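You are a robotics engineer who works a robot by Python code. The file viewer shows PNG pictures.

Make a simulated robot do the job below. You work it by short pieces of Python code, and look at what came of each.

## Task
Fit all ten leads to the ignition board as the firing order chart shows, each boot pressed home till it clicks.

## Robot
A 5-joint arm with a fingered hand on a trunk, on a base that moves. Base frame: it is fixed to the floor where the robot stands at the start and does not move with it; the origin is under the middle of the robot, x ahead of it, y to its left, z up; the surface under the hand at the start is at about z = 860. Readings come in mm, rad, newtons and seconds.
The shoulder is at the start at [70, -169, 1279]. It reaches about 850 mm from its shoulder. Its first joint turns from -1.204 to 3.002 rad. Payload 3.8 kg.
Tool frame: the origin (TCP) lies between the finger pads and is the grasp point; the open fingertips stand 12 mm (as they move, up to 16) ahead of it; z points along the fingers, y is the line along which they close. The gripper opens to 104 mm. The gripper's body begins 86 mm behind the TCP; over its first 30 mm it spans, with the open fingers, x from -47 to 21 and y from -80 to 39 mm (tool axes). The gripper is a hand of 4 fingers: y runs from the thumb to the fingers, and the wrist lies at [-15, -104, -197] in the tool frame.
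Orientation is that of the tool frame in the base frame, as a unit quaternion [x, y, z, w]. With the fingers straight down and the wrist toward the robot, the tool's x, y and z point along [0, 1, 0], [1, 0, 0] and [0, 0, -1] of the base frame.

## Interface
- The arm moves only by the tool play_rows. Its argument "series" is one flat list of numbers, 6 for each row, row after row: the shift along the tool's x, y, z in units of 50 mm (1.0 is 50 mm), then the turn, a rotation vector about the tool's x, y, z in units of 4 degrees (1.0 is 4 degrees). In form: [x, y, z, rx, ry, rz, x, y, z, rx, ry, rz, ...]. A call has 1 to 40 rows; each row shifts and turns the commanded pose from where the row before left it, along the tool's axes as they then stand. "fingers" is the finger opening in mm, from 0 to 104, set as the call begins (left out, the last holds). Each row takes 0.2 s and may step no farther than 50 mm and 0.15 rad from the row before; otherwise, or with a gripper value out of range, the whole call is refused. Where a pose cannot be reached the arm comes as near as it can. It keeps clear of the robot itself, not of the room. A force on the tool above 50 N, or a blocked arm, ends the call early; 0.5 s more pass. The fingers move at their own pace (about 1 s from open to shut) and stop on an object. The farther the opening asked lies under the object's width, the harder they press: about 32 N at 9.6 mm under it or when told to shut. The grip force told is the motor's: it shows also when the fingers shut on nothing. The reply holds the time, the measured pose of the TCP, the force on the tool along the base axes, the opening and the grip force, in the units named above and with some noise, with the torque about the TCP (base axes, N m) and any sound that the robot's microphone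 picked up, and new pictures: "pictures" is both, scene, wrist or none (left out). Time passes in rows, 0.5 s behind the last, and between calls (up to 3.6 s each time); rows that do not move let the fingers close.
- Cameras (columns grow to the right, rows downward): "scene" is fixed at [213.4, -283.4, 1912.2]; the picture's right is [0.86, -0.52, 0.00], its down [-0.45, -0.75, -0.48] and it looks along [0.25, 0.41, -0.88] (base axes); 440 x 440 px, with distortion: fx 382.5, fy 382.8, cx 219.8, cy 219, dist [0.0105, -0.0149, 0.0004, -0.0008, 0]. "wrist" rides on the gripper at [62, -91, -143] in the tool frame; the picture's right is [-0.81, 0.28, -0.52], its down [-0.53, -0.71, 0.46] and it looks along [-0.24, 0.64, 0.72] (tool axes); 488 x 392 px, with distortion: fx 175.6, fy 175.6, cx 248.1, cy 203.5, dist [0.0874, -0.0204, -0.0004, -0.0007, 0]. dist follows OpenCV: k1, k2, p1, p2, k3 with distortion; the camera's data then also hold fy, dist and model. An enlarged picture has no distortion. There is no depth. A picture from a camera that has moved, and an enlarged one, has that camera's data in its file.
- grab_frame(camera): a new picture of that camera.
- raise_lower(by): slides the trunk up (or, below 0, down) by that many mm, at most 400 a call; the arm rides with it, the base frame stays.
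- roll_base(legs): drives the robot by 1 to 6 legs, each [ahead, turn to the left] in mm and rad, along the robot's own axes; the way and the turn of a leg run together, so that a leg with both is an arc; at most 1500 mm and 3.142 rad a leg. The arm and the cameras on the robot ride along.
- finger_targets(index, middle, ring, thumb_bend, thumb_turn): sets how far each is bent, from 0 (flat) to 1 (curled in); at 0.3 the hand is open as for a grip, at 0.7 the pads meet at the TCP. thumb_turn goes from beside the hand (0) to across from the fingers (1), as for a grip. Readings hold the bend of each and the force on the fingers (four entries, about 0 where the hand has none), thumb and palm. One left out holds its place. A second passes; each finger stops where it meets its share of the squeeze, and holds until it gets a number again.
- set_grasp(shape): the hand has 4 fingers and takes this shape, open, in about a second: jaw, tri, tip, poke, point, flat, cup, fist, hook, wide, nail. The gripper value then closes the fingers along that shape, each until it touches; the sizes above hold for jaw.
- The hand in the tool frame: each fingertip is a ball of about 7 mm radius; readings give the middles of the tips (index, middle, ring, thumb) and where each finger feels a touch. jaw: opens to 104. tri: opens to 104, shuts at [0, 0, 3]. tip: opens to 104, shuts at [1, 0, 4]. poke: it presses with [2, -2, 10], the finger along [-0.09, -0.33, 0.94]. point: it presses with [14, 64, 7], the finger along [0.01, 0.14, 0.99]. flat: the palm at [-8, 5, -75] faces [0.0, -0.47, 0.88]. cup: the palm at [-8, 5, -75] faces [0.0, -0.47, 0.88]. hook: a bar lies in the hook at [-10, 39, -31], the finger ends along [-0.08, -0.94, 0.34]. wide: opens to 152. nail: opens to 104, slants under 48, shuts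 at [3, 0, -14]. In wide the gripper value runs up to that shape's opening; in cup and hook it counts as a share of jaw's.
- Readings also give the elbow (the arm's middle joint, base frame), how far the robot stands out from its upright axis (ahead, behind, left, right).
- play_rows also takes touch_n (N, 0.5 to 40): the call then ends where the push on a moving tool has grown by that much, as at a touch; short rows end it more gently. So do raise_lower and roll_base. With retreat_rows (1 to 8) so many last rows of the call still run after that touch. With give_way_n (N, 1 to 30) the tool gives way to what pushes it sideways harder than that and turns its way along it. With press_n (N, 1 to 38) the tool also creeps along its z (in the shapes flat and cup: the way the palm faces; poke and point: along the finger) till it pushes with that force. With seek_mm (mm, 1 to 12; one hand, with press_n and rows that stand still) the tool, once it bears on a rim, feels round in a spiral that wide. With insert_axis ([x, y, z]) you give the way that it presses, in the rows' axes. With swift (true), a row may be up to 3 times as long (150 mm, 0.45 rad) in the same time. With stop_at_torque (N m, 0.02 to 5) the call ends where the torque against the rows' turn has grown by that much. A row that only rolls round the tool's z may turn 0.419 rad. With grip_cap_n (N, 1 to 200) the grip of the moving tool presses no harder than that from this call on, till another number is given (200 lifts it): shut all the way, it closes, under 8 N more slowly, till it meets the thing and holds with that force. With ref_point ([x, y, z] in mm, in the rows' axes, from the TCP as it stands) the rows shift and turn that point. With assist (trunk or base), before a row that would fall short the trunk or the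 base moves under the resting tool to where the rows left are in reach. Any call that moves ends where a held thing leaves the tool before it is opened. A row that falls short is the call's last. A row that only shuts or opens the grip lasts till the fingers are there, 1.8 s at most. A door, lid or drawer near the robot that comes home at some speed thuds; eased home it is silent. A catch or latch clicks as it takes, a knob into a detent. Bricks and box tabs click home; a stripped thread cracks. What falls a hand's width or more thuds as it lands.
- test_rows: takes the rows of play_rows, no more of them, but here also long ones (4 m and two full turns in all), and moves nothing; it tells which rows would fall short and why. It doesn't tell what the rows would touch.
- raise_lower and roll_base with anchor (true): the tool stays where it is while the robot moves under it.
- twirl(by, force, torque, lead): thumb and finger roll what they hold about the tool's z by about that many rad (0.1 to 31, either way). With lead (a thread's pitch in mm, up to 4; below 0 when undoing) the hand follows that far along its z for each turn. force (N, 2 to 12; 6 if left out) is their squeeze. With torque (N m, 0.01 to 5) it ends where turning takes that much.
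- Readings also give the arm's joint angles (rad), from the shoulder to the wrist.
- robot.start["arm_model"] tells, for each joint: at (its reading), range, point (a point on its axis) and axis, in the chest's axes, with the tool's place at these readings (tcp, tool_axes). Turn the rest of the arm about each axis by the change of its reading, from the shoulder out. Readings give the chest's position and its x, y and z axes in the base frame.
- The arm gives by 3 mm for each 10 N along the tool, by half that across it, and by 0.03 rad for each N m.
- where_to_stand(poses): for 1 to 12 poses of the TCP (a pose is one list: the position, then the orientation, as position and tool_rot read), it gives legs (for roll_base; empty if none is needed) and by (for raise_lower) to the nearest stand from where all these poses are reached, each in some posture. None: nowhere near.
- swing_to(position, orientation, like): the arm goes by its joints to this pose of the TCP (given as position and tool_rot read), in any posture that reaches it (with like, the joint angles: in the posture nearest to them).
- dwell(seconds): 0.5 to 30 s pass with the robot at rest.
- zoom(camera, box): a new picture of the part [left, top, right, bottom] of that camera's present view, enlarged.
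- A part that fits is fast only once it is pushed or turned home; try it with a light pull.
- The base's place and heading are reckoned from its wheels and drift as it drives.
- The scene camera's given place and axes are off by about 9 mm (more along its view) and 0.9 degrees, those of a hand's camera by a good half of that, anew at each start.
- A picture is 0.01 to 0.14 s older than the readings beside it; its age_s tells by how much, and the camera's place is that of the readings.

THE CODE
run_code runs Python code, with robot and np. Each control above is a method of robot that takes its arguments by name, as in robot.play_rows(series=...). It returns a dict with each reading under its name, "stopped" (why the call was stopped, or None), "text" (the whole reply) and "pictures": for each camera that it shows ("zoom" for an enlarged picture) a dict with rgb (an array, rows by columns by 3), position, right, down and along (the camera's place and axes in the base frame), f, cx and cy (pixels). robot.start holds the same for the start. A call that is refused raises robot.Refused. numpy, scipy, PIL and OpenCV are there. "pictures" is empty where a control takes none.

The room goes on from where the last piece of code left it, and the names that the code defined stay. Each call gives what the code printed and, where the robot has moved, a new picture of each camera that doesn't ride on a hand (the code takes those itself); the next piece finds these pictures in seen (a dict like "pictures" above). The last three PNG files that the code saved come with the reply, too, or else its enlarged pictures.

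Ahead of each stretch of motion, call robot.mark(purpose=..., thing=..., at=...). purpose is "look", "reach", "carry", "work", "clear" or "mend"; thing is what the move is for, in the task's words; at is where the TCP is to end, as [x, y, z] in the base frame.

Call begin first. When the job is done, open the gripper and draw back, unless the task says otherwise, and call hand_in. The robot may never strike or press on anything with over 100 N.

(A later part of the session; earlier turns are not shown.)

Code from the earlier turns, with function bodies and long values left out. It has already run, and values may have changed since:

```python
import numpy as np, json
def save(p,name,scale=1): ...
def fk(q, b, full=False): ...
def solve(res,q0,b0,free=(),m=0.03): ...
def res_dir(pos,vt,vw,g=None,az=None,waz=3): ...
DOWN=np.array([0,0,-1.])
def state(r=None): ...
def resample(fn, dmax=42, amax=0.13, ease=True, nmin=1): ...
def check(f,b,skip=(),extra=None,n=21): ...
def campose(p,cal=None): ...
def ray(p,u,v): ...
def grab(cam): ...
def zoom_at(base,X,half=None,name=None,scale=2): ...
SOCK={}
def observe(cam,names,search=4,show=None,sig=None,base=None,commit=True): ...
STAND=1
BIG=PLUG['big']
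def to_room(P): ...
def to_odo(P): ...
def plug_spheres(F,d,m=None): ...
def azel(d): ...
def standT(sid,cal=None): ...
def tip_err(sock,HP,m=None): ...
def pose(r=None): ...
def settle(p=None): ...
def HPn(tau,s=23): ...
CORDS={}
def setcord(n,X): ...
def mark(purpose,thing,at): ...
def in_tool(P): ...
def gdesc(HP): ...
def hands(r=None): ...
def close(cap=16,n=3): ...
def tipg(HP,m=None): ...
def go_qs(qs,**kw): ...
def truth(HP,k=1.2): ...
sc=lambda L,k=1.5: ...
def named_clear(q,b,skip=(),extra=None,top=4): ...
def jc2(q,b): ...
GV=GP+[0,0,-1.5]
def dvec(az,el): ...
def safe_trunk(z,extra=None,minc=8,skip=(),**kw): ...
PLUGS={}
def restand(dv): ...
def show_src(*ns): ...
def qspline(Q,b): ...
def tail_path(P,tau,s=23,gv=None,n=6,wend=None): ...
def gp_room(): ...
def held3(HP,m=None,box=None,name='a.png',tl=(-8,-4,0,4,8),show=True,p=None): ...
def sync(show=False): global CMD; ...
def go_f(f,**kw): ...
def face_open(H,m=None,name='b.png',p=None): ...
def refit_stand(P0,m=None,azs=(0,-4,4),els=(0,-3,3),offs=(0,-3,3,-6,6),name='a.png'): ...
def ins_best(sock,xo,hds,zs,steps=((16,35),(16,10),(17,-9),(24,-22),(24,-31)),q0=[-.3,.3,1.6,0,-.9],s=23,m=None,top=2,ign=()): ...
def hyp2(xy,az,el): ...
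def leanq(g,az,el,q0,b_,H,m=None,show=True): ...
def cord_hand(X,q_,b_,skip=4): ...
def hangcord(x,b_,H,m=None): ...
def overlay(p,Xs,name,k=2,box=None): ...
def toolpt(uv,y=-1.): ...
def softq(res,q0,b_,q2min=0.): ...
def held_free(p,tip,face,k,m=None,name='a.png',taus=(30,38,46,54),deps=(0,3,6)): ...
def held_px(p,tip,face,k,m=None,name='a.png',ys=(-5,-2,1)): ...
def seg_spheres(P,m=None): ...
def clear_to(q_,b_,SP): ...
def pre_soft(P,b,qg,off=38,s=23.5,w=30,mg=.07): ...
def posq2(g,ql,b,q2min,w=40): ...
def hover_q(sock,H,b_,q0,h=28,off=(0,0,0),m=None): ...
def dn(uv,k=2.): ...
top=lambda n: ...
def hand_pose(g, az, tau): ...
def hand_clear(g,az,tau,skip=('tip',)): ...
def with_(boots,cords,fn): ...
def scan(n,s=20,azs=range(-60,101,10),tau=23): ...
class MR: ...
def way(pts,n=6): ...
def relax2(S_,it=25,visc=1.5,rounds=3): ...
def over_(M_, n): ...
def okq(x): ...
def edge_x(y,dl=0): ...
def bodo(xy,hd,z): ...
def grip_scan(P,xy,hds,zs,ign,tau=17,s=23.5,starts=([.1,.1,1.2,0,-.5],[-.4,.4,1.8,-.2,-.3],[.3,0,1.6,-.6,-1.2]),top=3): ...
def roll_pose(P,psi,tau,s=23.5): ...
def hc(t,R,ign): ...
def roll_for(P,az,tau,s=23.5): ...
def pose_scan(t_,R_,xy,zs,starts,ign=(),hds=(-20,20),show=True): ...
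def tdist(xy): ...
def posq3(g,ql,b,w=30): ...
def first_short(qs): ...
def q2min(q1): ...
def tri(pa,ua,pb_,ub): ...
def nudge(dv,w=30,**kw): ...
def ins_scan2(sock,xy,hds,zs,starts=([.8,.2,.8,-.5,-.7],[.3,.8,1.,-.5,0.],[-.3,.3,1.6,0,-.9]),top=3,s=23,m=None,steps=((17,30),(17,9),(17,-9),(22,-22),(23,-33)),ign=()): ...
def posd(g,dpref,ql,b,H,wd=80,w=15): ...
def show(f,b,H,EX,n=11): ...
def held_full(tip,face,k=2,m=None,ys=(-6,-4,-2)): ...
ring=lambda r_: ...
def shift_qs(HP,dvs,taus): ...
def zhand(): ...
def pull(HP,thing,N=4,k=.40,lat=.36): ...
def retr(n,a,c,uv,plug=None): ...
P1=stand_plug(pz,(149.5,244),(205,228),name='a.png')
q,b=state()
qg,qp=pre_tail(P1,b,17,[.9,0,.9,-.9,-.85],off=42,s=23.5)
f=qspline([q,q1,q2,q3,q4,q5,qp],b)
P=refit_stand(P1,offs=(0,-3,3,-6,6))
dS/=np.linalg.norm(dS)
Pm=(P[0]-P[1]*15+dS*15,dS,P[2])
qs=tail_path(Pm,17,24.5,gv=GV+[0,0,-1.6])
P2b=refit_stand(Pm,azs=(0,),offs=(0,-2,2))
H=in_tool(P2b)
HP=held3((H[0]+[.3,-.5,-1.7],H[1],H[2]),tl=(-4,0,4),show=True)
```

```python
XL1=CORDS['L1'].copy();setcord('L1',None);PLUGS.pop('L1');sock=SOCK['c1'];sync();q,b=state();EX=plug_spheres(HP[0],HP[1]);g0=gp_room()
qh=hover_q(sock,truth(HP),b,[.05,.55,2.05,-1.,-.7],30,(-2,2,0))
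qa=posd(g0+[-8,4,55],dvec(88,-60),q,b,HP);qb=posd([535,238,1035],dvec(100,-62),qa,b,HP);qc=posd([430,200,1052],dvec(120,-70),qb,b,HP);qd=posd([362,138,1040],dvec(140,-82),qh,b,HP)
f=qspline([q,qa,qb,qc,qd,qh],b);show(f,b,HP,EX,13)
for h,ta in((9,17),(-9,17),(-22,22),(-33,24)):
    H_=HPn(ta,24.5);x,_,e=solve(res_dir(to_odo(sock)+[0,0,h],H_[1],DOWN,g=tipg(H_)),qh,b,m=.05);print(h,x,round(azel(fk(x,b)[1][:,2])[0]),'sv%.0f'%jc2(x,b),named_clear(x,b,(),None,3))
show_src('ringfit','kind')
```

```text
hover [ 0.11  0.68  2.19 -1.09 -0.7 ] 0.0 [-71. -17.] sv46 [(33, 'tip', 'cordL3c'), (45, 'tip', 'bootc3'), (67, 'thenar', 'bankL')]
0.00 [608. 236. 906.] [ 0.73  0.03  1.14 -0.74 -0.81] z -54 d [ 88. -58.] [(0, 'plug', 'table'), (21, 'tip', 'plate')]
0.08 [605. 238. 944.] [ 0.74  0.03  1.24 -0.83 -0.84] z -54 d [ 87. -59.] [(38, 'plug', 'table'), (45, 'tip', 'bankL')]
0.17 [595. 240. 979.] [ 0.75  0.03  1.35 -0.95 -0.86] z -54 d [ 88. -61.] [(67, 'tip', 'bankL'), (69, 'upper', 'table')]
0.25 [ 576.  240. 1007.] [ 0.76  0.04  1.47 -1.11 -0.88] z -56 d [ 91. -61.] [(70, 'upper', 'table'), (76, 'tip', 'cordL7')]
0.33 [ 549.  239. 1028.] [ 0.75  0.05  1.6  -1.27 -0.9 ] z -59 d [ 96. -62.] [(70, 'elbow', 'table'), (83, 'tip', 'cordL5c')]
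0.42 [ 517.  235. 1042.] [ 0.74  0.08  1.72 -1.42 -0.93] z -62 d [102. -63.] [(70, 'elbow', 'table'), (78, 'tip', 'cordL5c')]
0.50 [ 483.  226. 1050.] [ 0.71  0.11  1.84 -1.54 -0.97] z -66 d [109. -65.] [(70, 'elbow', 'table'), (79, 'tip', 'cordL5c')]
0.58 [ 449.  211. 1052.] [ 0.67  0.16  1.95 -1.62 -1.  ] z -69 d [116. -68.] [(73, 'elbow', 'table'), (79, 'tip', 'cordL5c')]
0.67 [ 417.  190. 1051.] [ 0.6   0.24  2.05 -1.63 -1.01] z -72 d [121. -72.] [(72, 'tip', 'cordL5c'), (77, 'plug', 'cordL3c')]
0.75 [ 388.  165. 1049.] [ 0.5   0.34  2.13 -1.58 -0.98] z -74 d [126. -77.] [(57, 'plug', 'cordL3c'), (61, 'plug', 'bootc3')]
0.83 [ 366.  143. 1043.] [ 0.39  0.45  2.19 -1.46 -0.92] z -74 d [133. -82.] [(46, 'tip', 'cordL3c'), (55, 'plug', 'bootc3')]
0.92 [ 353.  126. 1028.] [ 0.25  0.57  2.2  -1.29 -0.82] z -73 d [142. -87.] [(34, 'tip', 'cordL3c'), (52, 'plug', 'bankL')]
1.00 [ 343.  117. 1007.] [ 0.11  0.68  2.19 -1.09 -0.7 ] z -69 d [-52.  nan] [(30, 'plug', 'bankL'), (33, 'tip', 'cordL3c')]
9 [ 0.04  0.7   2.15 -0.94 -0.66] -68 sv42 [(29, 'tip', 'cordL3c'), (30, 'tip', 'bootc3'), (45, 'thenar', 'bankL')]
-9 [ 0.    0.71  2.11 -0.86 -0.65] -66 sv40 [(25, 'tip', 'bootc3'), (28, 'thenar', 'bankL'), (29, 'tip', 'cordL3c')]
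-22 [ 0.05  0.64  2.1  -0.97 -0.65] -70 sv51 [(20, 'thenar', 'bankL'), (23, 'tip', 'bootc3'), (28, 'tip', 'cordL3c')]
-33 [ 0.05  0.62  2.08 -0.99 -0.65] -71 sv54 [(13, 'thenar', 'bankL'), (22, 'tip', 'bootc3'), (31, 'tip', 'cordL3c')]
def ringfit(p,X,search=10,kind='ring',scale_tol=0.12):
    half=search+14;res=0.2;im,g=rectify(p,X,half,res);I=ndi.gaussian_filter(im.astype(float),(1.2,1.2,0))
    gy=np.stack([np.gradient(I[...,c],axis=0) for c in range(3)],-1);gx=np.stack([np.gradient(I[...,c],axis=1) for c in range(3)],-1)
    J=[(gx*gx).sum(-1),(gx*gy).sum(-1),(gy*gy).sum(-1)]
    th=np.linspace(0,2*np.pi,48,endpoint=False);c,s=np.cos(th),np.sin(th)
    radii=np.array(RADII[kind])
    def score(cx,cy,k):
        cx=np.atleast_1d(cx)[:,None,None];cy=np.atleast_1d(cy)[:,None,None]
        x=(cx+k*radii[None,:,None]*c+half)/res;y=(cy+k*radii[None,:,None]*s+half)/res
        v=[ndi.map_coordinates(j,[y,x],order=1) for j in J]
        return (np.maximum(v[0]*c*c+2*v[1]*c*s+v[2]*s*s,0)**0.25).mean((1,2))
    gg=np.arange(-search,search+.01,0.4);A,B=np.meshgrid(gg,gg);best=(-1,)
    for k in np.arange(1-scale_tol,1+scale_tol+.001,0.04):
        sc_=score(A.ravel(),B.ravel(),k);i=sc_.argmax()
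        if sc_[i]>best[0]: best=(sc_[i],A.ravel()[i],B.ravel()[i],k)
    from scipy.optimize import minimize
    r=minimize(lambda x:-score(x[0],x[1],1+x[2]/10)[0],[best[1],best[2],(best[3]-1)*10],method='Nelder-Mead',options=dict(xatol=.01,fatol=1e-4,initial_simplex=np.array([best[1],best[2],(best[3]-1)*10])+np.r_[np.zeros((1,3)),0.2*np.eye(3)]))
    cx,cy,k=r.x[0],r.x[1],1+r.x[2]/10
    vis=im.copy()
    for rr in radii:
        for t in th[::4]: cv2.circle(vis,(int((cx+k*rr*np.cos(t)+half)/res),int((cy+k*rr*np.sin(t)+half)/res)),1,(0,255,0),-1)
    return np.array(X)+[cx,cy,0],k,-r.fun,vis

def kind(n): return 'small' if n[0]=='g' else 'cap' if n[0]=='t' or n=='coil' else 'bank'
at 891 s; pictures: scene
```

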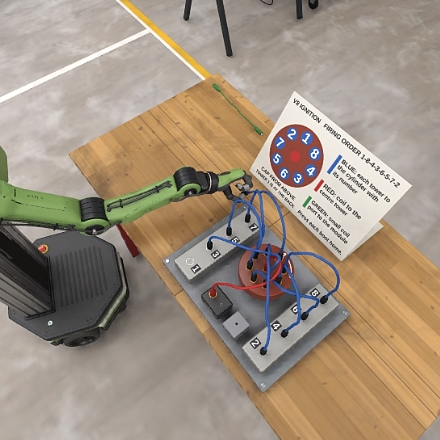

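```python
b1=b.copy();b1[3]=1295
for h,ta in((9,17),(-9,17),(-33,24)):
    H_=HPn(ta,24.5);x,_,e=solve(res_dir(to_odo(sock)+[0,0,h],H_[1],DOWN,g=tipg(H_)),qh,b1,m=.05);print(h,x,round(azel(fk(x,b1)[1][:,2])[0]),'sv%.0f'%jc2(x,b1),named_clear(x,b1,(),None,2))
qh=hover_q(sock,truth(HP),b1,x,60,(0,8,0))
qb=posd([535,238,1040],dvec(100,-62),q,b1,HP);qc=posd([425,195,1055],dvec(120,-72),(qb+qh)/2,b1,HP)
f=qspline([q,qb,qc,qh],b1);c=check(f,b1,(),EX);print(c)
if c[0][0][0]>25:
    mark('carry','lead 1 to cylinder 1',fk(qh,b1)[0]);safe_trunk(1295);sync();q,b=state();f=qspline([q,qb,qc,qh],b);r=go_f(f,dmax=28,amax=.1);hands();settle()
    o1=observe('wrist',['c1'],10,None,commit=False)['c1'];print(o1[0]-sock,o1[1:3],campose(o1[3])[0]-sock)
    H3=held3(HP,tl=(-4,0,4),show=False);face_open(H3);save(grab('wrist'),'c.png',2)
```

```text
9 [-0.1   0.66  1.94 -0.54 -0.71] -60 sv49 [(33, 'tip', 'bootc3'), (33, 'tip', 'cordL3c')]
-9 [-0.11  0.63  1.89 -0.48 -0.74] -59 sv53 [(28, 'tip', 'bootc3'), (29, 'thenar', 'bankL')]
-33 [-0.06  0.56  1.87 -0.62 -0.71] -65 sv61 [(12, 'thenar', 'bankL'), (25, 'tip', 'bootc3')]
hover [-0.03  0.67  2.09 -0.81 -0.7 ] 0.0 [-65. -17.] sv44 [(45, 'tip', 'cordL3c'), (72, 'tip', 'bootc3'), (97, 'thenar', 'bankL')]
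(((41.6, 'tip', 'cordL3c'), np.float64(0.95)), np.float64(0.23))
trunk (29, 'tip', 'plate')
t892 pos[625.4 205.6 991.8] q[ 0.73  0.03  1.14 -0.74 -0.81] b(-72.6 613.3 -15.55 z1294.4) F[0.1, -0.6, -0.4] gap9.0 ff15.3  
t895 pos[ 359.3  100.2 1034.9] q[-0.03  0.67  2.09 -0.81 -0.71] b(-72.6 613.5 -15.55 z1294.4) F[0.5, -0.1, -1.5] gap9.0 ff15.8  
   rows 13 err [ 0.5  0.6 -0.5] [-0.  -0.1 -0. ]
  tips [3.8, 10.7, -13.4] [3.1, -13.2, -16.3] ff [15.2, 0.0, 0.0, 0.0, 14.8, 0.0] touch [[2.5, 6.8, -12.1], [2.7, -9.0, -14.0]] M [0.0, 0.02, 0.04]
[0.05 4.68 0.  ] (np.float64(0.9964480548065261), np.float64(5.8841383136972105)) [-143.36   88.08  104.73]
held s 24.8 axis-GP [ 0.   0.3 -0.2] mid -1.2 tau 23.2 dy 0.100 tip [52.62  4.76 10.82] n 1
face opens 0.4 (model -12.7) shift 2.95 rms 0.156 n 21
at 897 s; pictures: scene, a.png, b.png, c.png
```

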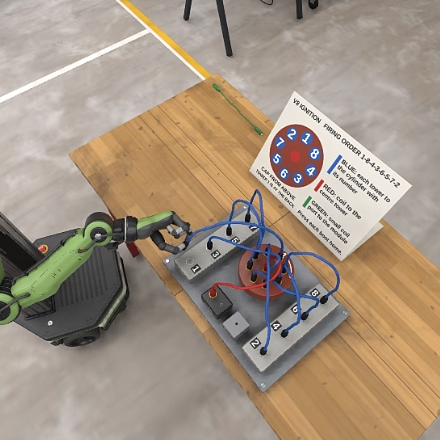

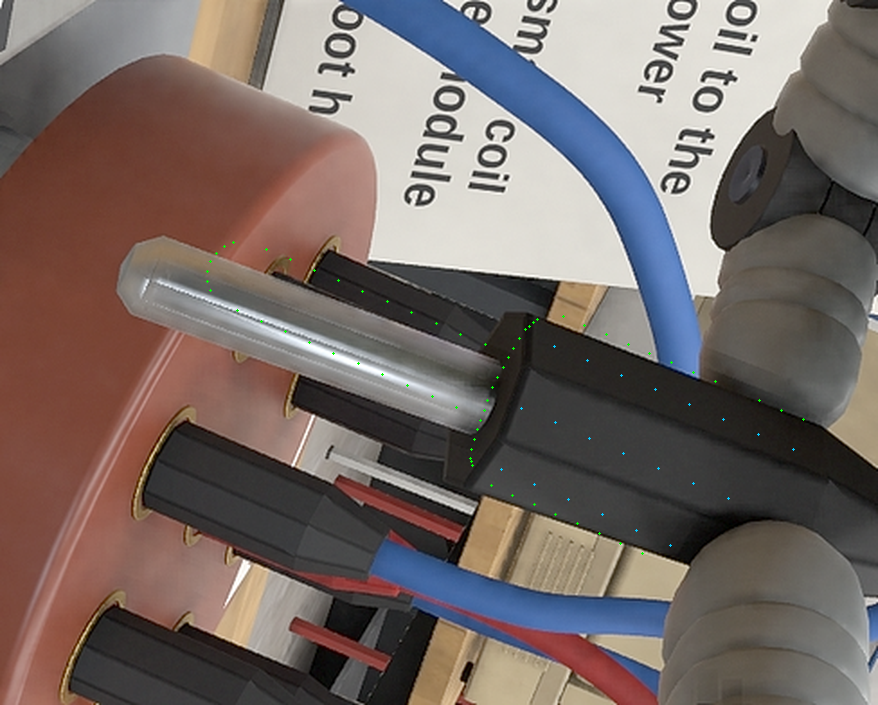

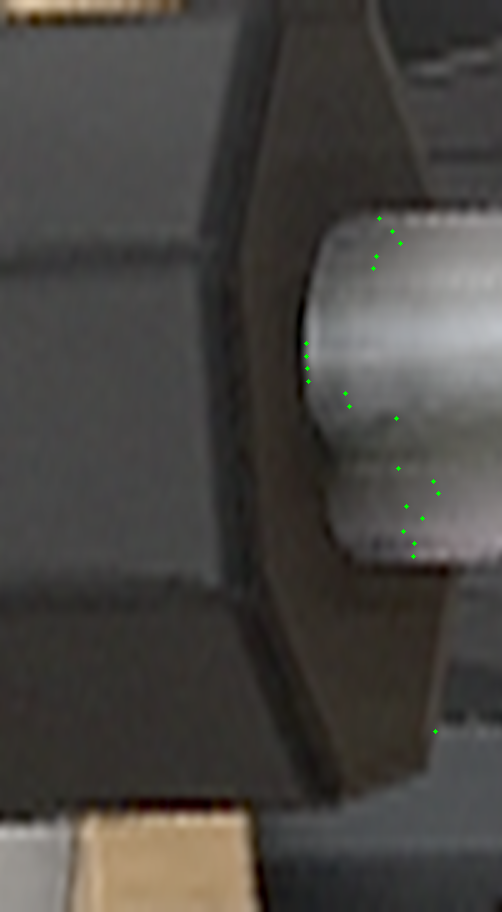

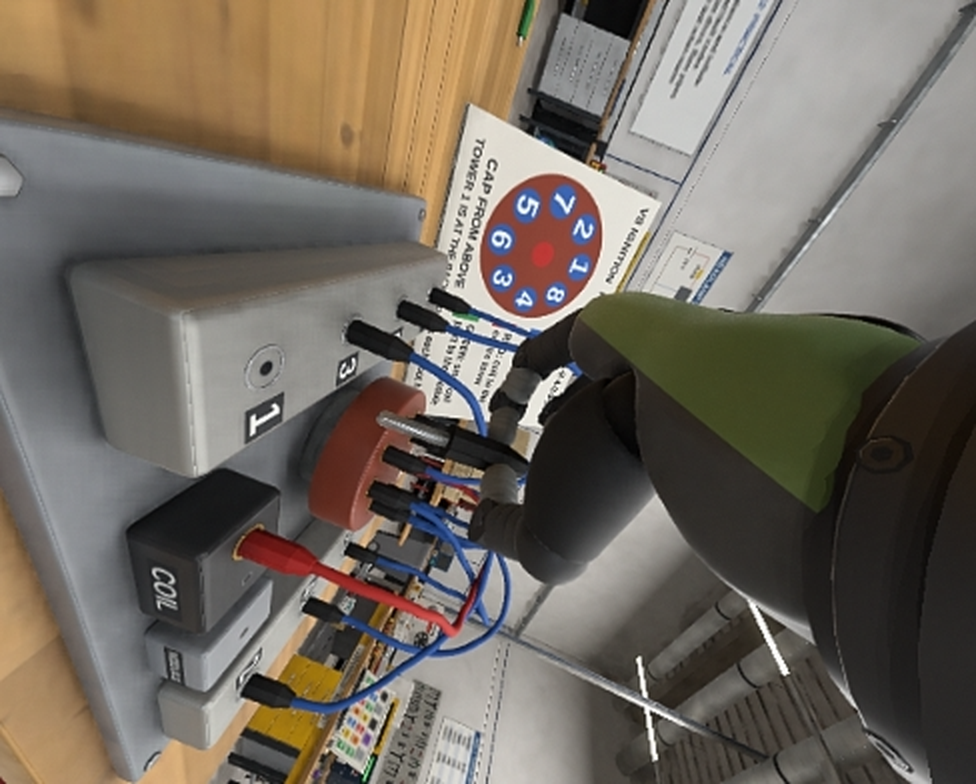

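```python
restand(sock-o1[0])
H4=held_full((377,417),(452,437),ys=(-7,-5,-3))
H5=held3(H4,tl=(-4,-2,0,2,4),show=True);face_open(H5);print(tip_err(sock,truth(H5)));hands()
```

```text
21 s 26.4 axis-GP [  1.6  -0.4 -10.9] mid -1.2 tau 8.8 dy -0.242 fit 43/62 0.12 tip [ 58.18 -15.   -13.05] dir [179. -73.]
20 s 26.4 axis-GP [  1.7  -0.3 -11. ] mid -1.2 tau 9.0 dy -0.242 fit 43/64 0.12 tip [ 58.18 -14.99 -13.02] dir [179. -73.]
20 s 26.4 axis-GP [  1.6  -0.4 -11. ] mid -1.2 tau 8.9 dy -0.242 fit 43/64 0.12 tip [ 58.18 -14.99 -13.02] dir [179. -73.]
20 s 26.2 axis-GP [  1.8  -0.5 -11.5] mid -1.2 tau 9.6 dy -0.238 fit 44/67 0.12 tip [ 58.17 -14.92 -12.87] dir [-179.  -73.]
-4 s 26.5 axis-GP [  1.5  -0.1 -10.7] mid -1.2 tau 8.5 dy -0.245 tip [ 58.19 -14.99 -13.12] kinds [(12, 20), (3, 26), (0, 10), (7, 7), (1, 4)] rms 0.109 sc -9.3
-2 s 27.2 axis-GP [ 1.   1.4 -8.2] mid -1.2 tau 4.1 dy -0.286 tip [ 58.2  -15.95 -14.82] kinds [(12, 20), (3, 26), (0, 10), (7, 7), (1, 4)] rms 0.097 sc -11.8
0 s 27.3 axis-GP [ 0.9  1.4 -7.9] mid -1.2 tau 3.4 dy -0.287 tip [ 58.21 -16.06 -15.11] kinds [(12, 20), (4, 26), (0, 10), (7, 7), (1, 4)] rms 0.121 sc -13.7
2 s 27.3 axis-GP [ 1.   1.5 -8.1] mid -1.2 tau 3.9 dy -0.288 tip [ 58.2  -16.01 -14.93] kinds [(12, 20), (3, 26), (0, 10), (7, 7), (1, 4)] rms 0.097 sc -11.8
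4 s 27.0 axis-GP [ 1.1  1.1 -8.8] mid -1.2 tau 5.2 dy -0.276 tip [ 58.2  -15.67 -14.32] kinds [(12, 20), (3, 26), (0, 10), (7, 7), (2, 4)] rms 0.105 sc -10.7
held s 27.1 axis-GP [ 1.1  1.1 -8.7] mid -1.2 tau 5.0 dy -0.277 tip [ 58.21 -15.74 -14.46] n 5
face opens -10.6 (model 14.0) shift 0.54 rms 0.180 n 21
[-23.51  12.54  62.37]
  tips [3.8, 10.7, -13.4] [3.1, -13.2, -16.3] ff [15.2, 0.0, 0.0, 0.0, 14.8, 0.0] touch [[2.5, 6.8, -12.1], [2.7, -9.0, -14.0]] M [0.0, 0.02, 0.04]
at 897 s; pictures: c.png, a.png, b.png
```

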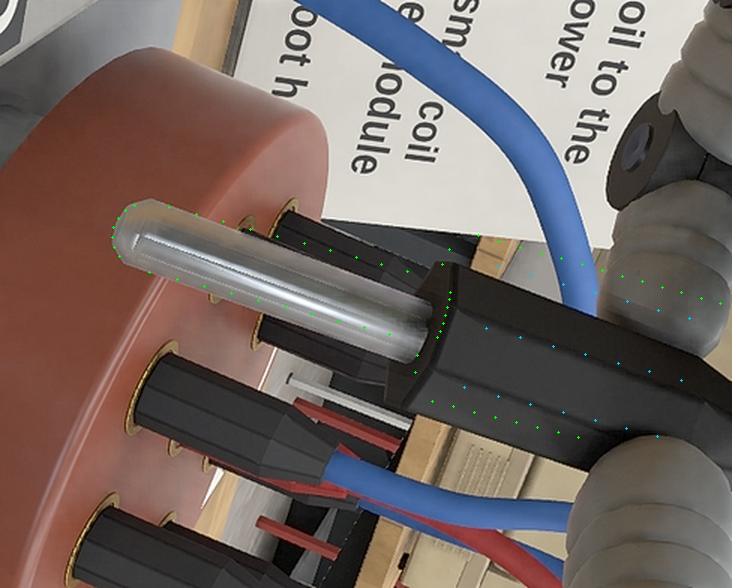

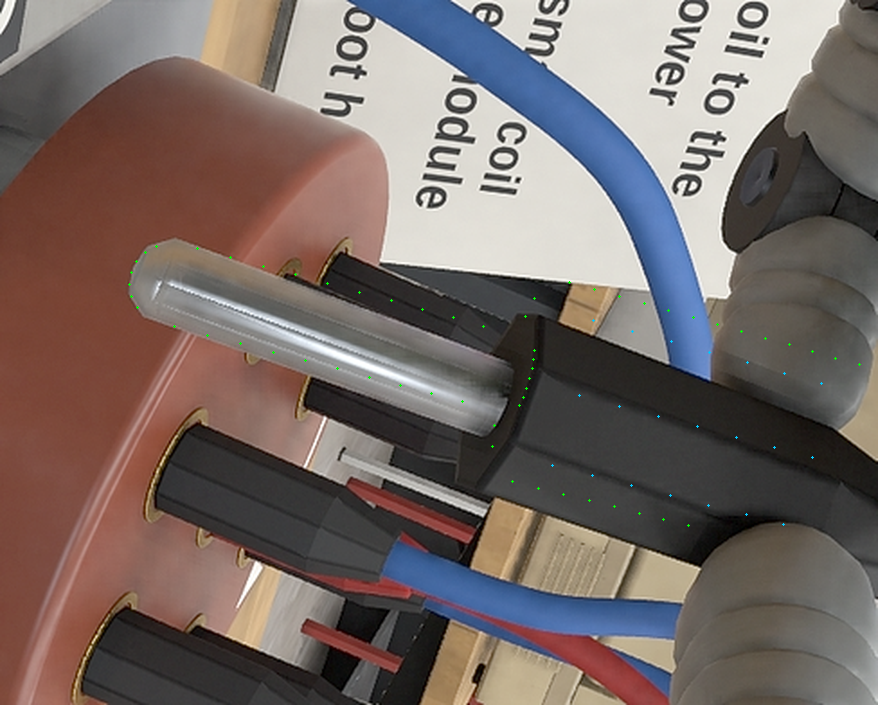

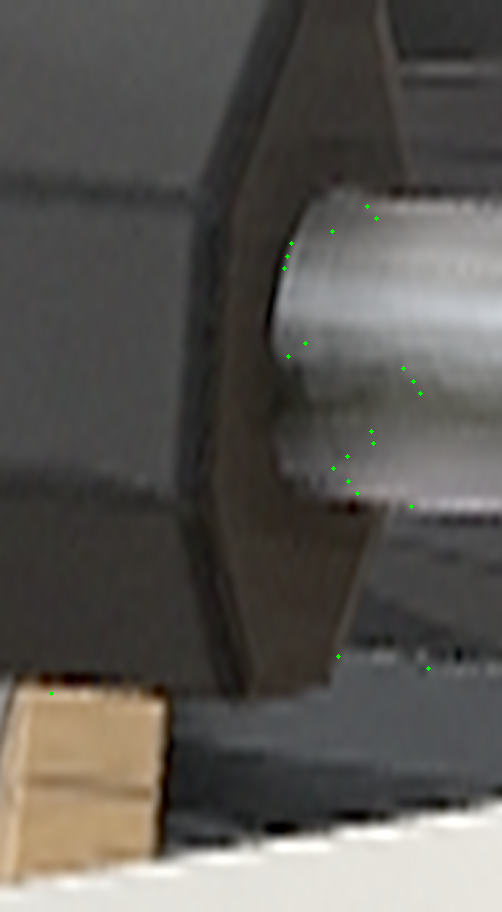

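```python
def zoom_full(tip,face,k=2):
    settle();w=grab('wrist');o_,vt=ray(w,*sc(tip,k));_,vf=ray(w,*sc(face,k));Pt,Pf_=o_+vt/np.linalg.norm(vt)*165,o_+vf/np.linalg.norm(vf)*165;return zoom_at(w,Pt*.25+Pf_*.75,41)
p_=zoom_full((377,417),(452,437));H4=held_px(p_,(112,229),(417,332),1.5,name='c.png',ys=(-8,-6,-4))
H5=held3(H4,tl=(-4,-2,0,2,4),show=True);face_open(H5);print(tip_err(sock,truth(H5)))
```

```text
60 s 27.1 axis-GP [ 0.1  0.6 -0.9] mid -1.2 tau 1.4 dy -0.217 fit 69/72 0.12 tip [ 58.38 -12.81 -10.07] dir [159. -69.]
60 s 27.1 axis-GP [ 0.1  0.6 -0.9] mid -1.2 tau 1.4 dy -0.217 fit 69/72 0.12 tip [ 58.38 -12.81 -10.07] dir [159. -69.]
60 s 27.1 axis-GP [ 0.1  0.6 -0.9] mid -1.2 tau 1.4 dy -0.217 fit 69/72 0.12 tip [ 58.38 -12.81 -10.07] dir [159. -69.]
60 s 27.1 axis-GP [ 0.1  0.6 -0.9] mid -1.2 tau 1.4 dy -0.217 fit 69/72 0.12 tip [ 58.38 -12.81 -10.07] dir [159. -69.]
-4 s 27.1 axis-GP [ 0.1  0.5 -0.9] mid -1.2 tau 1.5 dy -0.215 tip [ 58.39 -12.73  -9.97] kinds [(16, 20), (19, 26), (0, 10), (7, 7), (6, 6)] rms 0.110 sc 39.0
-2 s 27.1 axis-GP [ 0.1  0.5 -0.9] mid -1.2 tau 1.5 dy -0.215 tip [ 58.39 -12.73  -9.97] kinds [(16, 20), (19, 26), (0, 10), (7, 7), (6, 6)] rms 0.110 sc 39.0
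0 s 27.1 axis-GP [ 0.1  0.5 -0.9] mid -1.2 tau 1.5 dy -0.215 tip [ 58.39 -12.73  -9.97] kinds [(16, 20), (19, 26), (0, 10), (7, 7), (6, 6)] rms 0.110 sc 39.0
2 s 27.1 axis-GP [ 0.1  0.5 -0.9] mid -1.2 tau 1.5 dy -0.215 tip [ 58.39 -12.73  -9.97] kinds [(16, 20), (19, 26), (0, 10), (7, 7), (6, 6)] rms 0.110 sc 39.0
4 s 27.1 axis-GP [ 0.1  0.5 -0.9] mid -1.2 tau 1.5 dy -0.215 tip [ 58.39 -12.73  -9.97] kinds [(16, 20), (19, 26), (0, 10), (7, 7), (6, 6)] rms 0.110 sc 39.0
held s 27.1 axis-GP [ 0.1  0.5 -0.9] mid -1.2 tau 1.5 dy -0.215 tip [ 58.39 -12.73  -9.97] n 5
face opens -5.2 (model 14.6) shift -0.45 rms 0.184 n 22
[-18.91  10.16  60.79]
at 897 s; pictures: c.png, a.png, b.png
```

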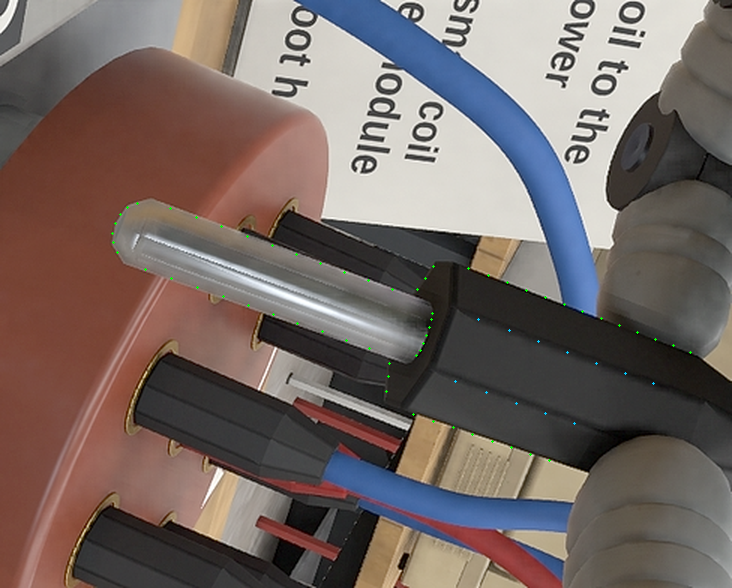

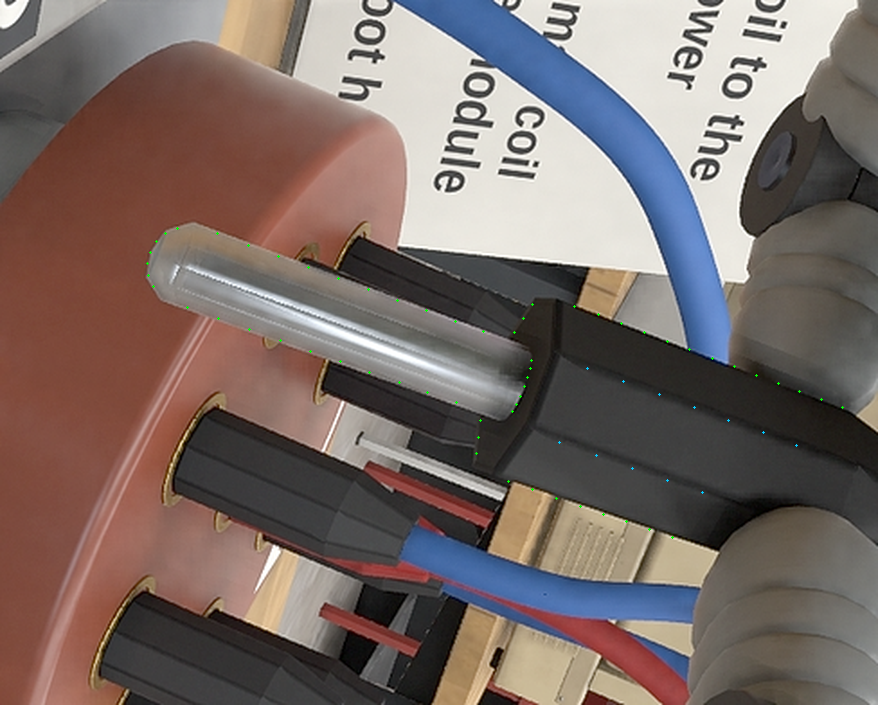

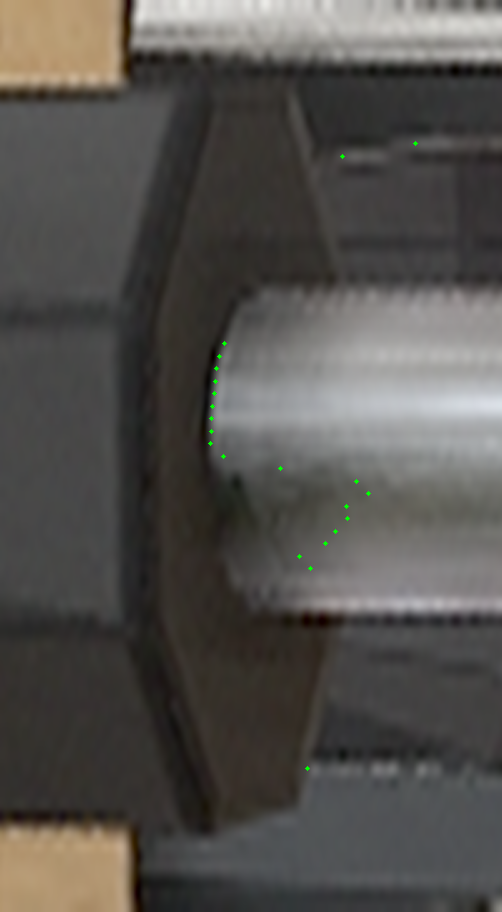

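```python
HP=H5
def tq2(sock,h,H,dr,bias=np.zeros(3),qn=None,m=None):
    q,b=state();t,R=pose();tm,Rm=fk(q,b);dR=R@Rm.T;off=t-tm;d_=standT(STAND)[0].T@dr;tg=to_odo(sock+bias)-d_*h;g=tipg(H,m)
    return solve(lambda t_,R_:np.r_[t_+off+dR@R_@g-tg,200*(dR@R_@H[1]-d_)],q if qn is None else qn,b)[0]
def ring_fix(n,search=6,w=.5):
    o_=observe('wrist',[n],search,None,commit=False)[n];O=campose(o_[3])[0];v=o_[0]-O;Xs=O+v/o_[1]
    print('ring',n,'on plane',(o_[0]-SOCK[n]).round(2),'k %.4f'%o_[1],'by size',(Xs-SOCK[n]).round(2),'score %.1f'%o_[2],'graze %.0f'%np.degrees(np.arcsin(-v[2]/np.linalg.norm(v))));return o_[0],Xs,O,o_[3]
sync();q,b=state();dr=dvec(159,-78);H=truth(HP);e=tip_err(sock,H)
qa=tq2(sock,32,H,dvec(159,-74));qb=tq2(sock,9,H,dr,qn=qa)
for h in(9,-5): x=tq2(sock,h,H,dr,qn=qa);print(h,x,'sv%.0f'%jc2(x,b),np.round(azel(fk(x,b)[1][:,2])),named_clear(x,b,(),None,3))
f=qspline([q,qa,qb],b);qs=[f(s) for s in resample(lambda s:fk(f(s),b),13,.05,nmin=3)];print(check(f,b))
mark('carry','lead 1 to cylinder 1',fk(qb,b)[0]);go_qs(qs+[qb]);hands();settle()
H2=held3(HP,tl=(-4,0,4),show=True);face_open(H2);rf=ring_fix('c1');print(tip_err(sock,truth(H2)))
```

```text
9 [-0.12  0.67  1.84 -0.25 -0.68] sv51 [-52. -12.] [(24, 'tip', 'cordL3c'), (28, 'tip', 'bootc3'), (36, 'thenar', 'bankL')]
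-5 [-0.13  0.66  1.8  -0.2  -0.7 ] sv54 [-51. -12.] [(23, 'thenar', 'bankL'), (23, 'tip', 'bootc3'), (26, 'tip', 'cordL3c')]
(((12.7, 'tip', 'cordL3c'), np.float64(0.6)), np.float64(0.42))
t899 pos[372.6  93.1 986.2] q[-0.12  0.68  1.84 -0.26 -0.68] b(-74.0 613.8 -15.55 z1294.7) F[0.6, -0.8, -0.8] gap8.2 ff15.9  
   rows 8 err [-0.7  0.1  0.5] [ 0.3  0.2 -0.1]
  tips [8.5, 10.1, -12.6] [4.4, -13.4, -14.9] ff [17.2, 0.0, 0.0, 0.0, 17.4, 0.0] touch [[10.4, 7.1, -9.9], [5.6, -9.2, -12.6]] M [-0.01, 0.03, 0.0]
-4 s 26.1 axis-GP [ 0.9 -0.1 -4.7] mid -1.7 tau 10.6 dy -0.151 tip [57.86 -9.56 -4.99] kinds [(5, 20), (4, 26), (0, 10), (5, 7), (1, 4)] rms 0.126 sc -36.2
0 s 26.5 axis-GP [ 0.9  0.4 -3.5] mid -1.7 tau 13.5 dy -0.115 tip [57.98 -7.11 -0.92] kinds [(7, 20), (3, 26), (0, 10), (4, 7), (2, 4)] rms 0.112 sc -36.9
4 s 26.5 axis-GP [ 0.9  0.  -3.8] mid -1.7 tau 13.4 dy -0.111 tip [57.96 -7.27 -1.23] kinds [(6, 20), (5, 26), (0, 10), (4, 7), (8, 17)] rms 0.111 sc -35.8
held s 26.3 axis-GP [ 0.9  0.1 -4. ] mid -1.7 tau 12.5 dy -0.126 tip [57.95 -7.98 -2.38] n 3
face opens 10.4 (model 2.6) shift 1.42 rms 0.174 n 41
ring c1 on plane [-1.25  0.07  0.  ] k 0.9869 by size [ 0.59 -0.55 -0.43] score 4.3 graze 12
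[ 9.4  -4.18  8.7 ]
at 899 s; pictures: scene, a.png, b.png
```

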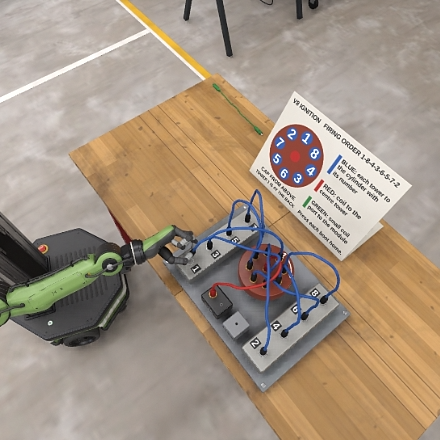

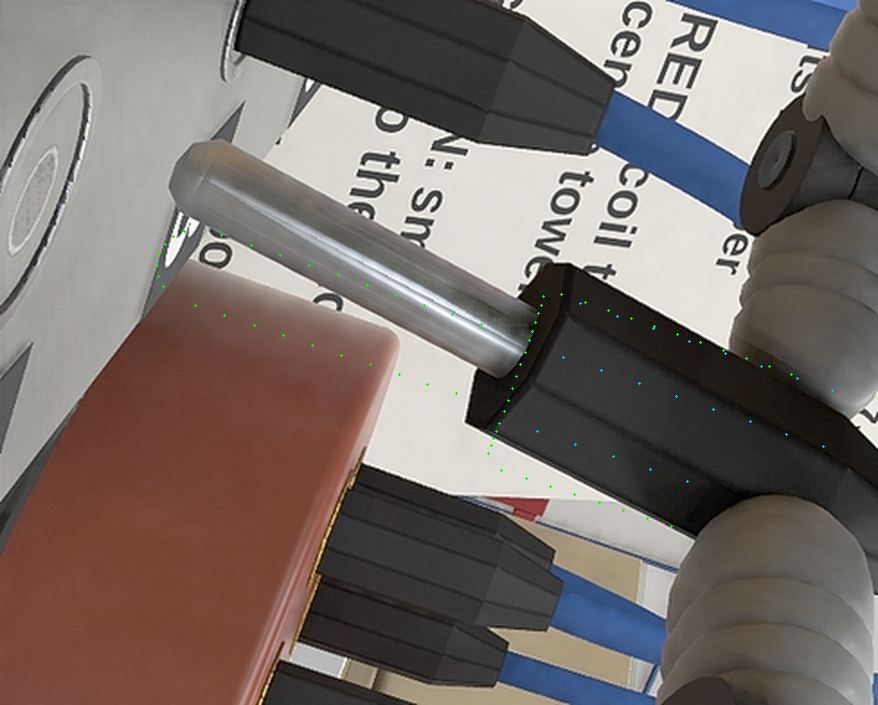

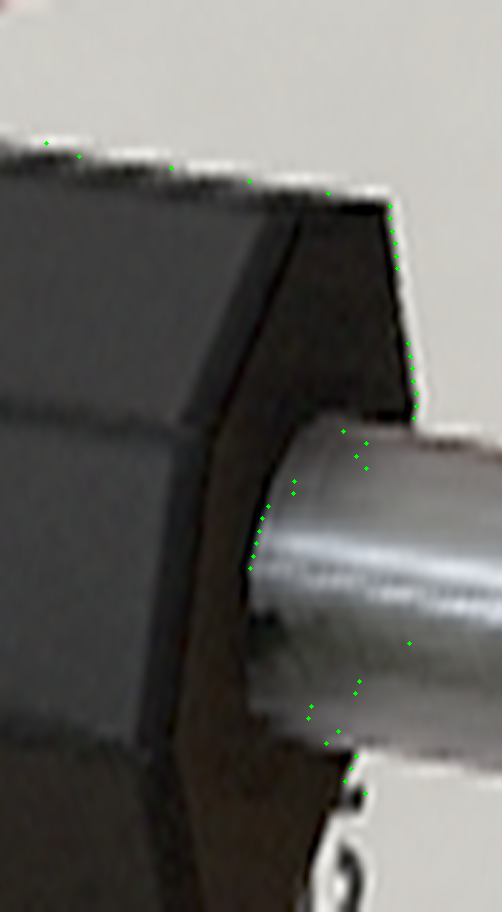

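```python
def zoom_H(H,m=None):
    m=m or BIG;t,R=settle();B_,o_=standT(STAND);return zoom_at(grab('wrist'),B_@(t+R@(H[0]+H[1]*(m['pin']-16)*.5))+o_,41)
p_=zoom_H(HP);H4=held_px(p_,(171,166),(519,343),1.8,name='c.png',ys=(-7,-5,-3))
H5=held3(H4,tl=(-4,-2,0,2,4),show=True);face_open(H5);rf=ring_fix('c1');print(tip_err(sock,truth(H5)),azel(standT(STAND)[0]@pose()[1]@H5[1]))
```

```text
89 s 28.6 axis-GP [-0.   0.1 -0.3] mid -1.7 tau -4.0 dy -0.122 fit 76/77 0.10 tip [ 60.51  -7.99 -14.82] dir [133. -74.]
89 s 28.6 axis-GP [-0.   0.1 -0.3] mid -1.7 tau -4.0 dy -0.122 fit 76/77 0.10 tip [ 60.51  -7.99 -14.82] dir [133. -74.]
89 s 28.6 axis-GP [-0.   0.1 -0.3] mid -1.7 tau -4.0 dy -0.122 fit 76/77 0.10 tip [ 60.51  -7.99 -14.82] dir [133. -74.]
89 s 28.6 axis-GP [-0.   0.1 -0.3] mid -1.7 tau -4.0 dy -0.122 fit 76/77 0.10 tip [ 60.51  -7.99 -14.82] dir [133. -74.]
-4 s 28.6 axis-GP [-0.   0.  -0.5] mid -1.7 tau -3.9 dy -0.120 tip [ 60.55  -8.02 -14.91] kinds [(20, 20), (22, 26), (0, 10), (7, 7), (3, 4)] rms 0.095 sc 53.0
-2 s 28.6 axis-GP [-0.   0.  -0.5] mid -1.7 tau -3.9 dy -0.120 tip [ 60.55  -8.02 -14.91] kinds [(20, 20), (22, 26), (0, 10), (7, 7), (3, 4)] rms 0.095 sc 53.0
0 s 28.6 axis-GP [-0.   0.  -0.5] mid -1.7 tau -3.9 dy -0.120 tip [ 60.55  -8.02 -14.91] kinds [(20, 20), (22, 26), (0, 10), (7, 7), (3, 4)] rms 0.095 sc 53.0
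2 s 28.6 axis-GP [-0.   0.  -0.5] mid -1.7 tau -3.9 dy -0.120 tip [ 60.55  -8.02 -14.91] kinds [(20, 20), (22, 26), (0, 10), (7, 7), (3, 4)] rms 0.095 sc 53.0
4 s 28.6 axis-GP [-0.   0.  -0.5] mid -1.7 tau -3.9 dy -0.120 tip [ 60.55  -8.02 -14.91] kinds [(20, 20), (22, 26), (0, 10), (7, 7), (3, 4)] rms 0.095 sc 53.0
held s 28.6 axis-GP [-0.   0.  -0.5] mid -1.7 tau -3.9 dy -0.120 tip [ 60.55  -8.02 -14.91] n 5
face opens 16.0 (model 15.8) shift 0.04 rms 0.132 n 43
ring c1 on plane [-1.22  0.07  0.  ] k 0.9867 by size [ 0.65 -0.57 -0.44] score 4.3 graze 12
[1.36 5.8  8.81] (np.float64(132.44982044553922), np.float64(-73.93778546643874))
at 899 s; pictures: c.png, a.png, b.png
```

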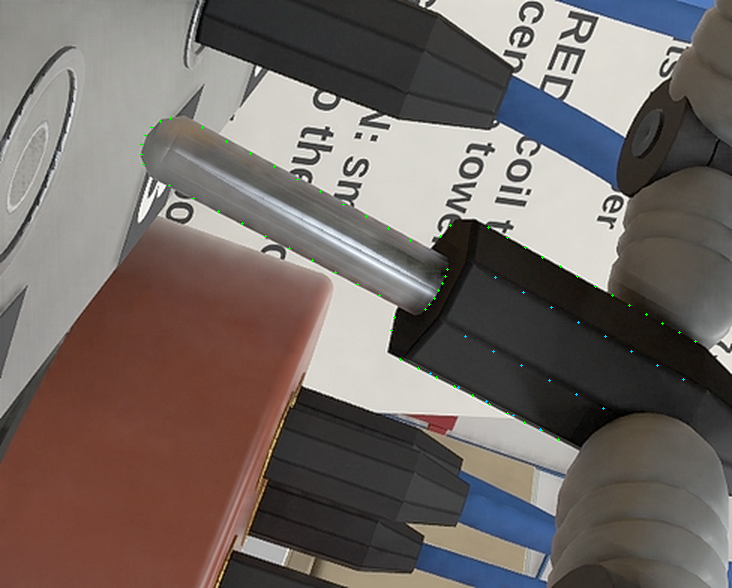

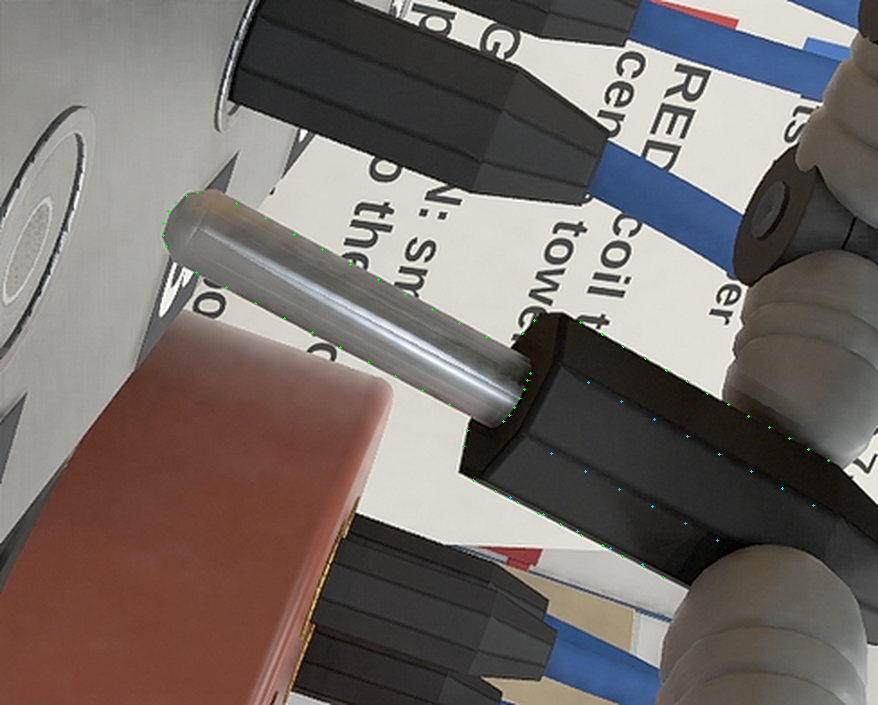

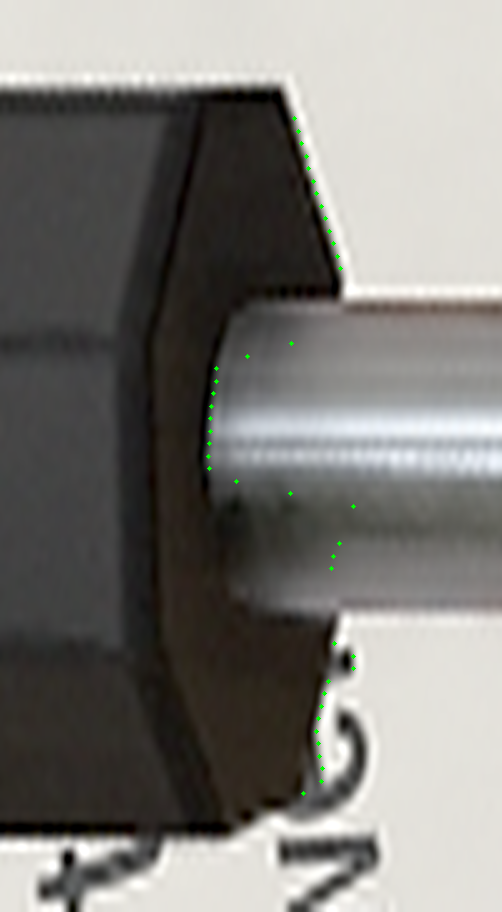

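```python
HP=H5;sync();H=truth(HP);dr=standT(STAND)[0]@pose()[1]@HP[1];e=tip_err(sock,H)-3*dr;qs=[];qq=None
for hc,k in((9.5,.4),(7,0),(5,0),(3.3,0),(1.8,0),(.3,0),(-1.5,0)):
    c_=np.r_[e[:2]*k,hc]+(dr*[1,1,0]*(1.8-hc) if hc<1.8 else 0);qq=tq2(sock,0,H,dr,c_+3*dr,qq);qs.append(qq)
print(named_clear(qq,state()[1],(),None,3))
mark('work','press lead 1 into cylinder 1',pose()[0]-[0,0,35]);r=go_qs(qs,touch_n=3.5);hands();settle();print('dome-socket',tip_err(sock,H)-3*dr)
_=zoom_at(grab('wrist'),sock+[0,0,10],41,'a.png',1.5)
```

```text
[(24, 'tip', 'bootc3'), (26, 'thenar', 'bankL'), (26, 'tip', 'cordL3c')]
t901 pos[371.8  87.2 973.3] q[-0.12  0.67  1.79 -0.19 -0.69] b(-73.7 613.9 -15.55 z1294.7) F[0.5, -0.9, -0.4] gap8.3 ff16.2  
   rows 7 err [ 1.6 -1.4 -0.4] [-0.1 -0.1 -0.2]
  tips [8.5, 10.1, -12.6] [4.4, -13.4, -14.9] ff [17.0, 0.1, 0.0, 0.1, 17.8, 0.1] touch [[8.5, 6.5, -11.3], [6.1, -9.4, -11.8]] M [0.02, 0.02, 0.04]
dome-socket [ 0.71  0.35 -2.63]
at 901 s; pictures: scene, a.png
```

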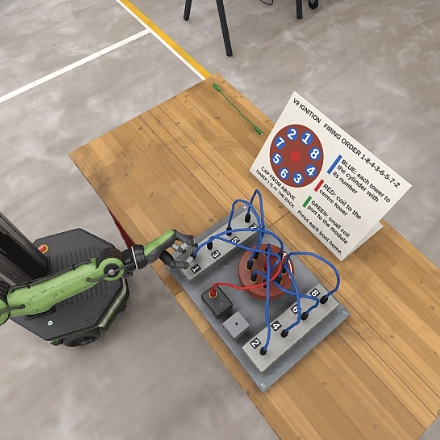

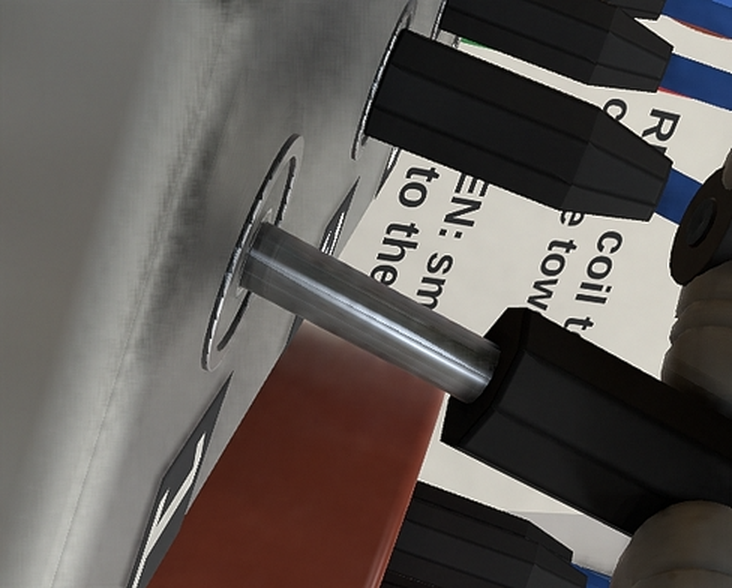

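```python
sync();q,b=state();t,R=pose();tm,Rm=fk(q,b);dR=R@Rm.T;off=t-tm;B_=standT(STAND)[0];H=truth(HP)
cp_=H[0]-H[1]*((H[0]-np.array([7,-1.3,-11.5]))@H[1]);Lp=np.linalg.norm(H[0]+30*H[1]-cp_);d0=R@H[1];g0=t+R@cp_;hole=to_odo(sock);hole[:2]=.5*hole[:2]+.5*(g0+d0*(hole[2]-g0[2])/d0[2])[:2]
dep0=Lp-(hole[2]-g0[2])/d0[2];v0=R.T@DOWN;v1=np.array([np.cos(np.radians(17)),-.02,np.sin(np.radians(17))]);print(Lp,dep0,v0,hole-to_odo(sock))
qs=[];qq=q
for u_,dep in((.15,6),(.35,7),(.55,8.5),(.75,10.5),(.92,13),(1.02,15.5),(1.02,17.5)):
    d_=d0*(1-u_)+DOWN*u_;d_/=np.linalg.norm(d_);g=hole-d_*(Lp-dep);v=v0+(v1-v0)*min(1,max(0,(dep-6)/11));v/=np.linalg.norm(v)
    qq=solve(lambda t_,R_:np.r_[t_+off+dR@R_@cp_-g,200*(dR@R_@v-DOWN)],qq,b)[0];qs.append(qq)
print([named_clear(x,b,(),None,1) for x in qs[::3]])
r=go_qs(qs,touch_n=7);hands();settle();t,R=pose();print('pivot-socket',to_room(t+R@cp_)-sock,Lp)
_=zoom_at(grab('wrist'),sock+[0,0,15],45,'a.png',1.5)
```

```text
53.70276887343829 5.725416942489396 [ 0.97 -0.11  0.21] [ 0.59 -0.12  0.  ]
[[(25, 'thenar', 'bankL')], [(26, 'thenar', 'bankL')], [(24, 'thenar', 'bankL')]]
t902 pos[362.7  96.9 964. ] q[-0.11  0.62  1.89 -0.45 -0.74] b(-73.6 614.2 -15.55 z1294.7) F[2.3, -1.3, 3.9] gap8.2 ff16.1  
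   rows 7 err [ 2.1 -1.2  1.5] [-0.1  0.  -0. ]
  tips [8.5, 10.1, -12.6] [5.9, -13.7, -15.3] ff [16.7, 0.1, 0.0, 0.0, 13.9, 0.0] touch [[9.0, 6.1, -10.4], [6.4, -9.2, -12.7]] M [0.0, -0.01, -0.01]
pivot-socket [ 0.32 -0.71 38.99] 53.70276887343829
at 902 s; pictures: scene, a.png
```

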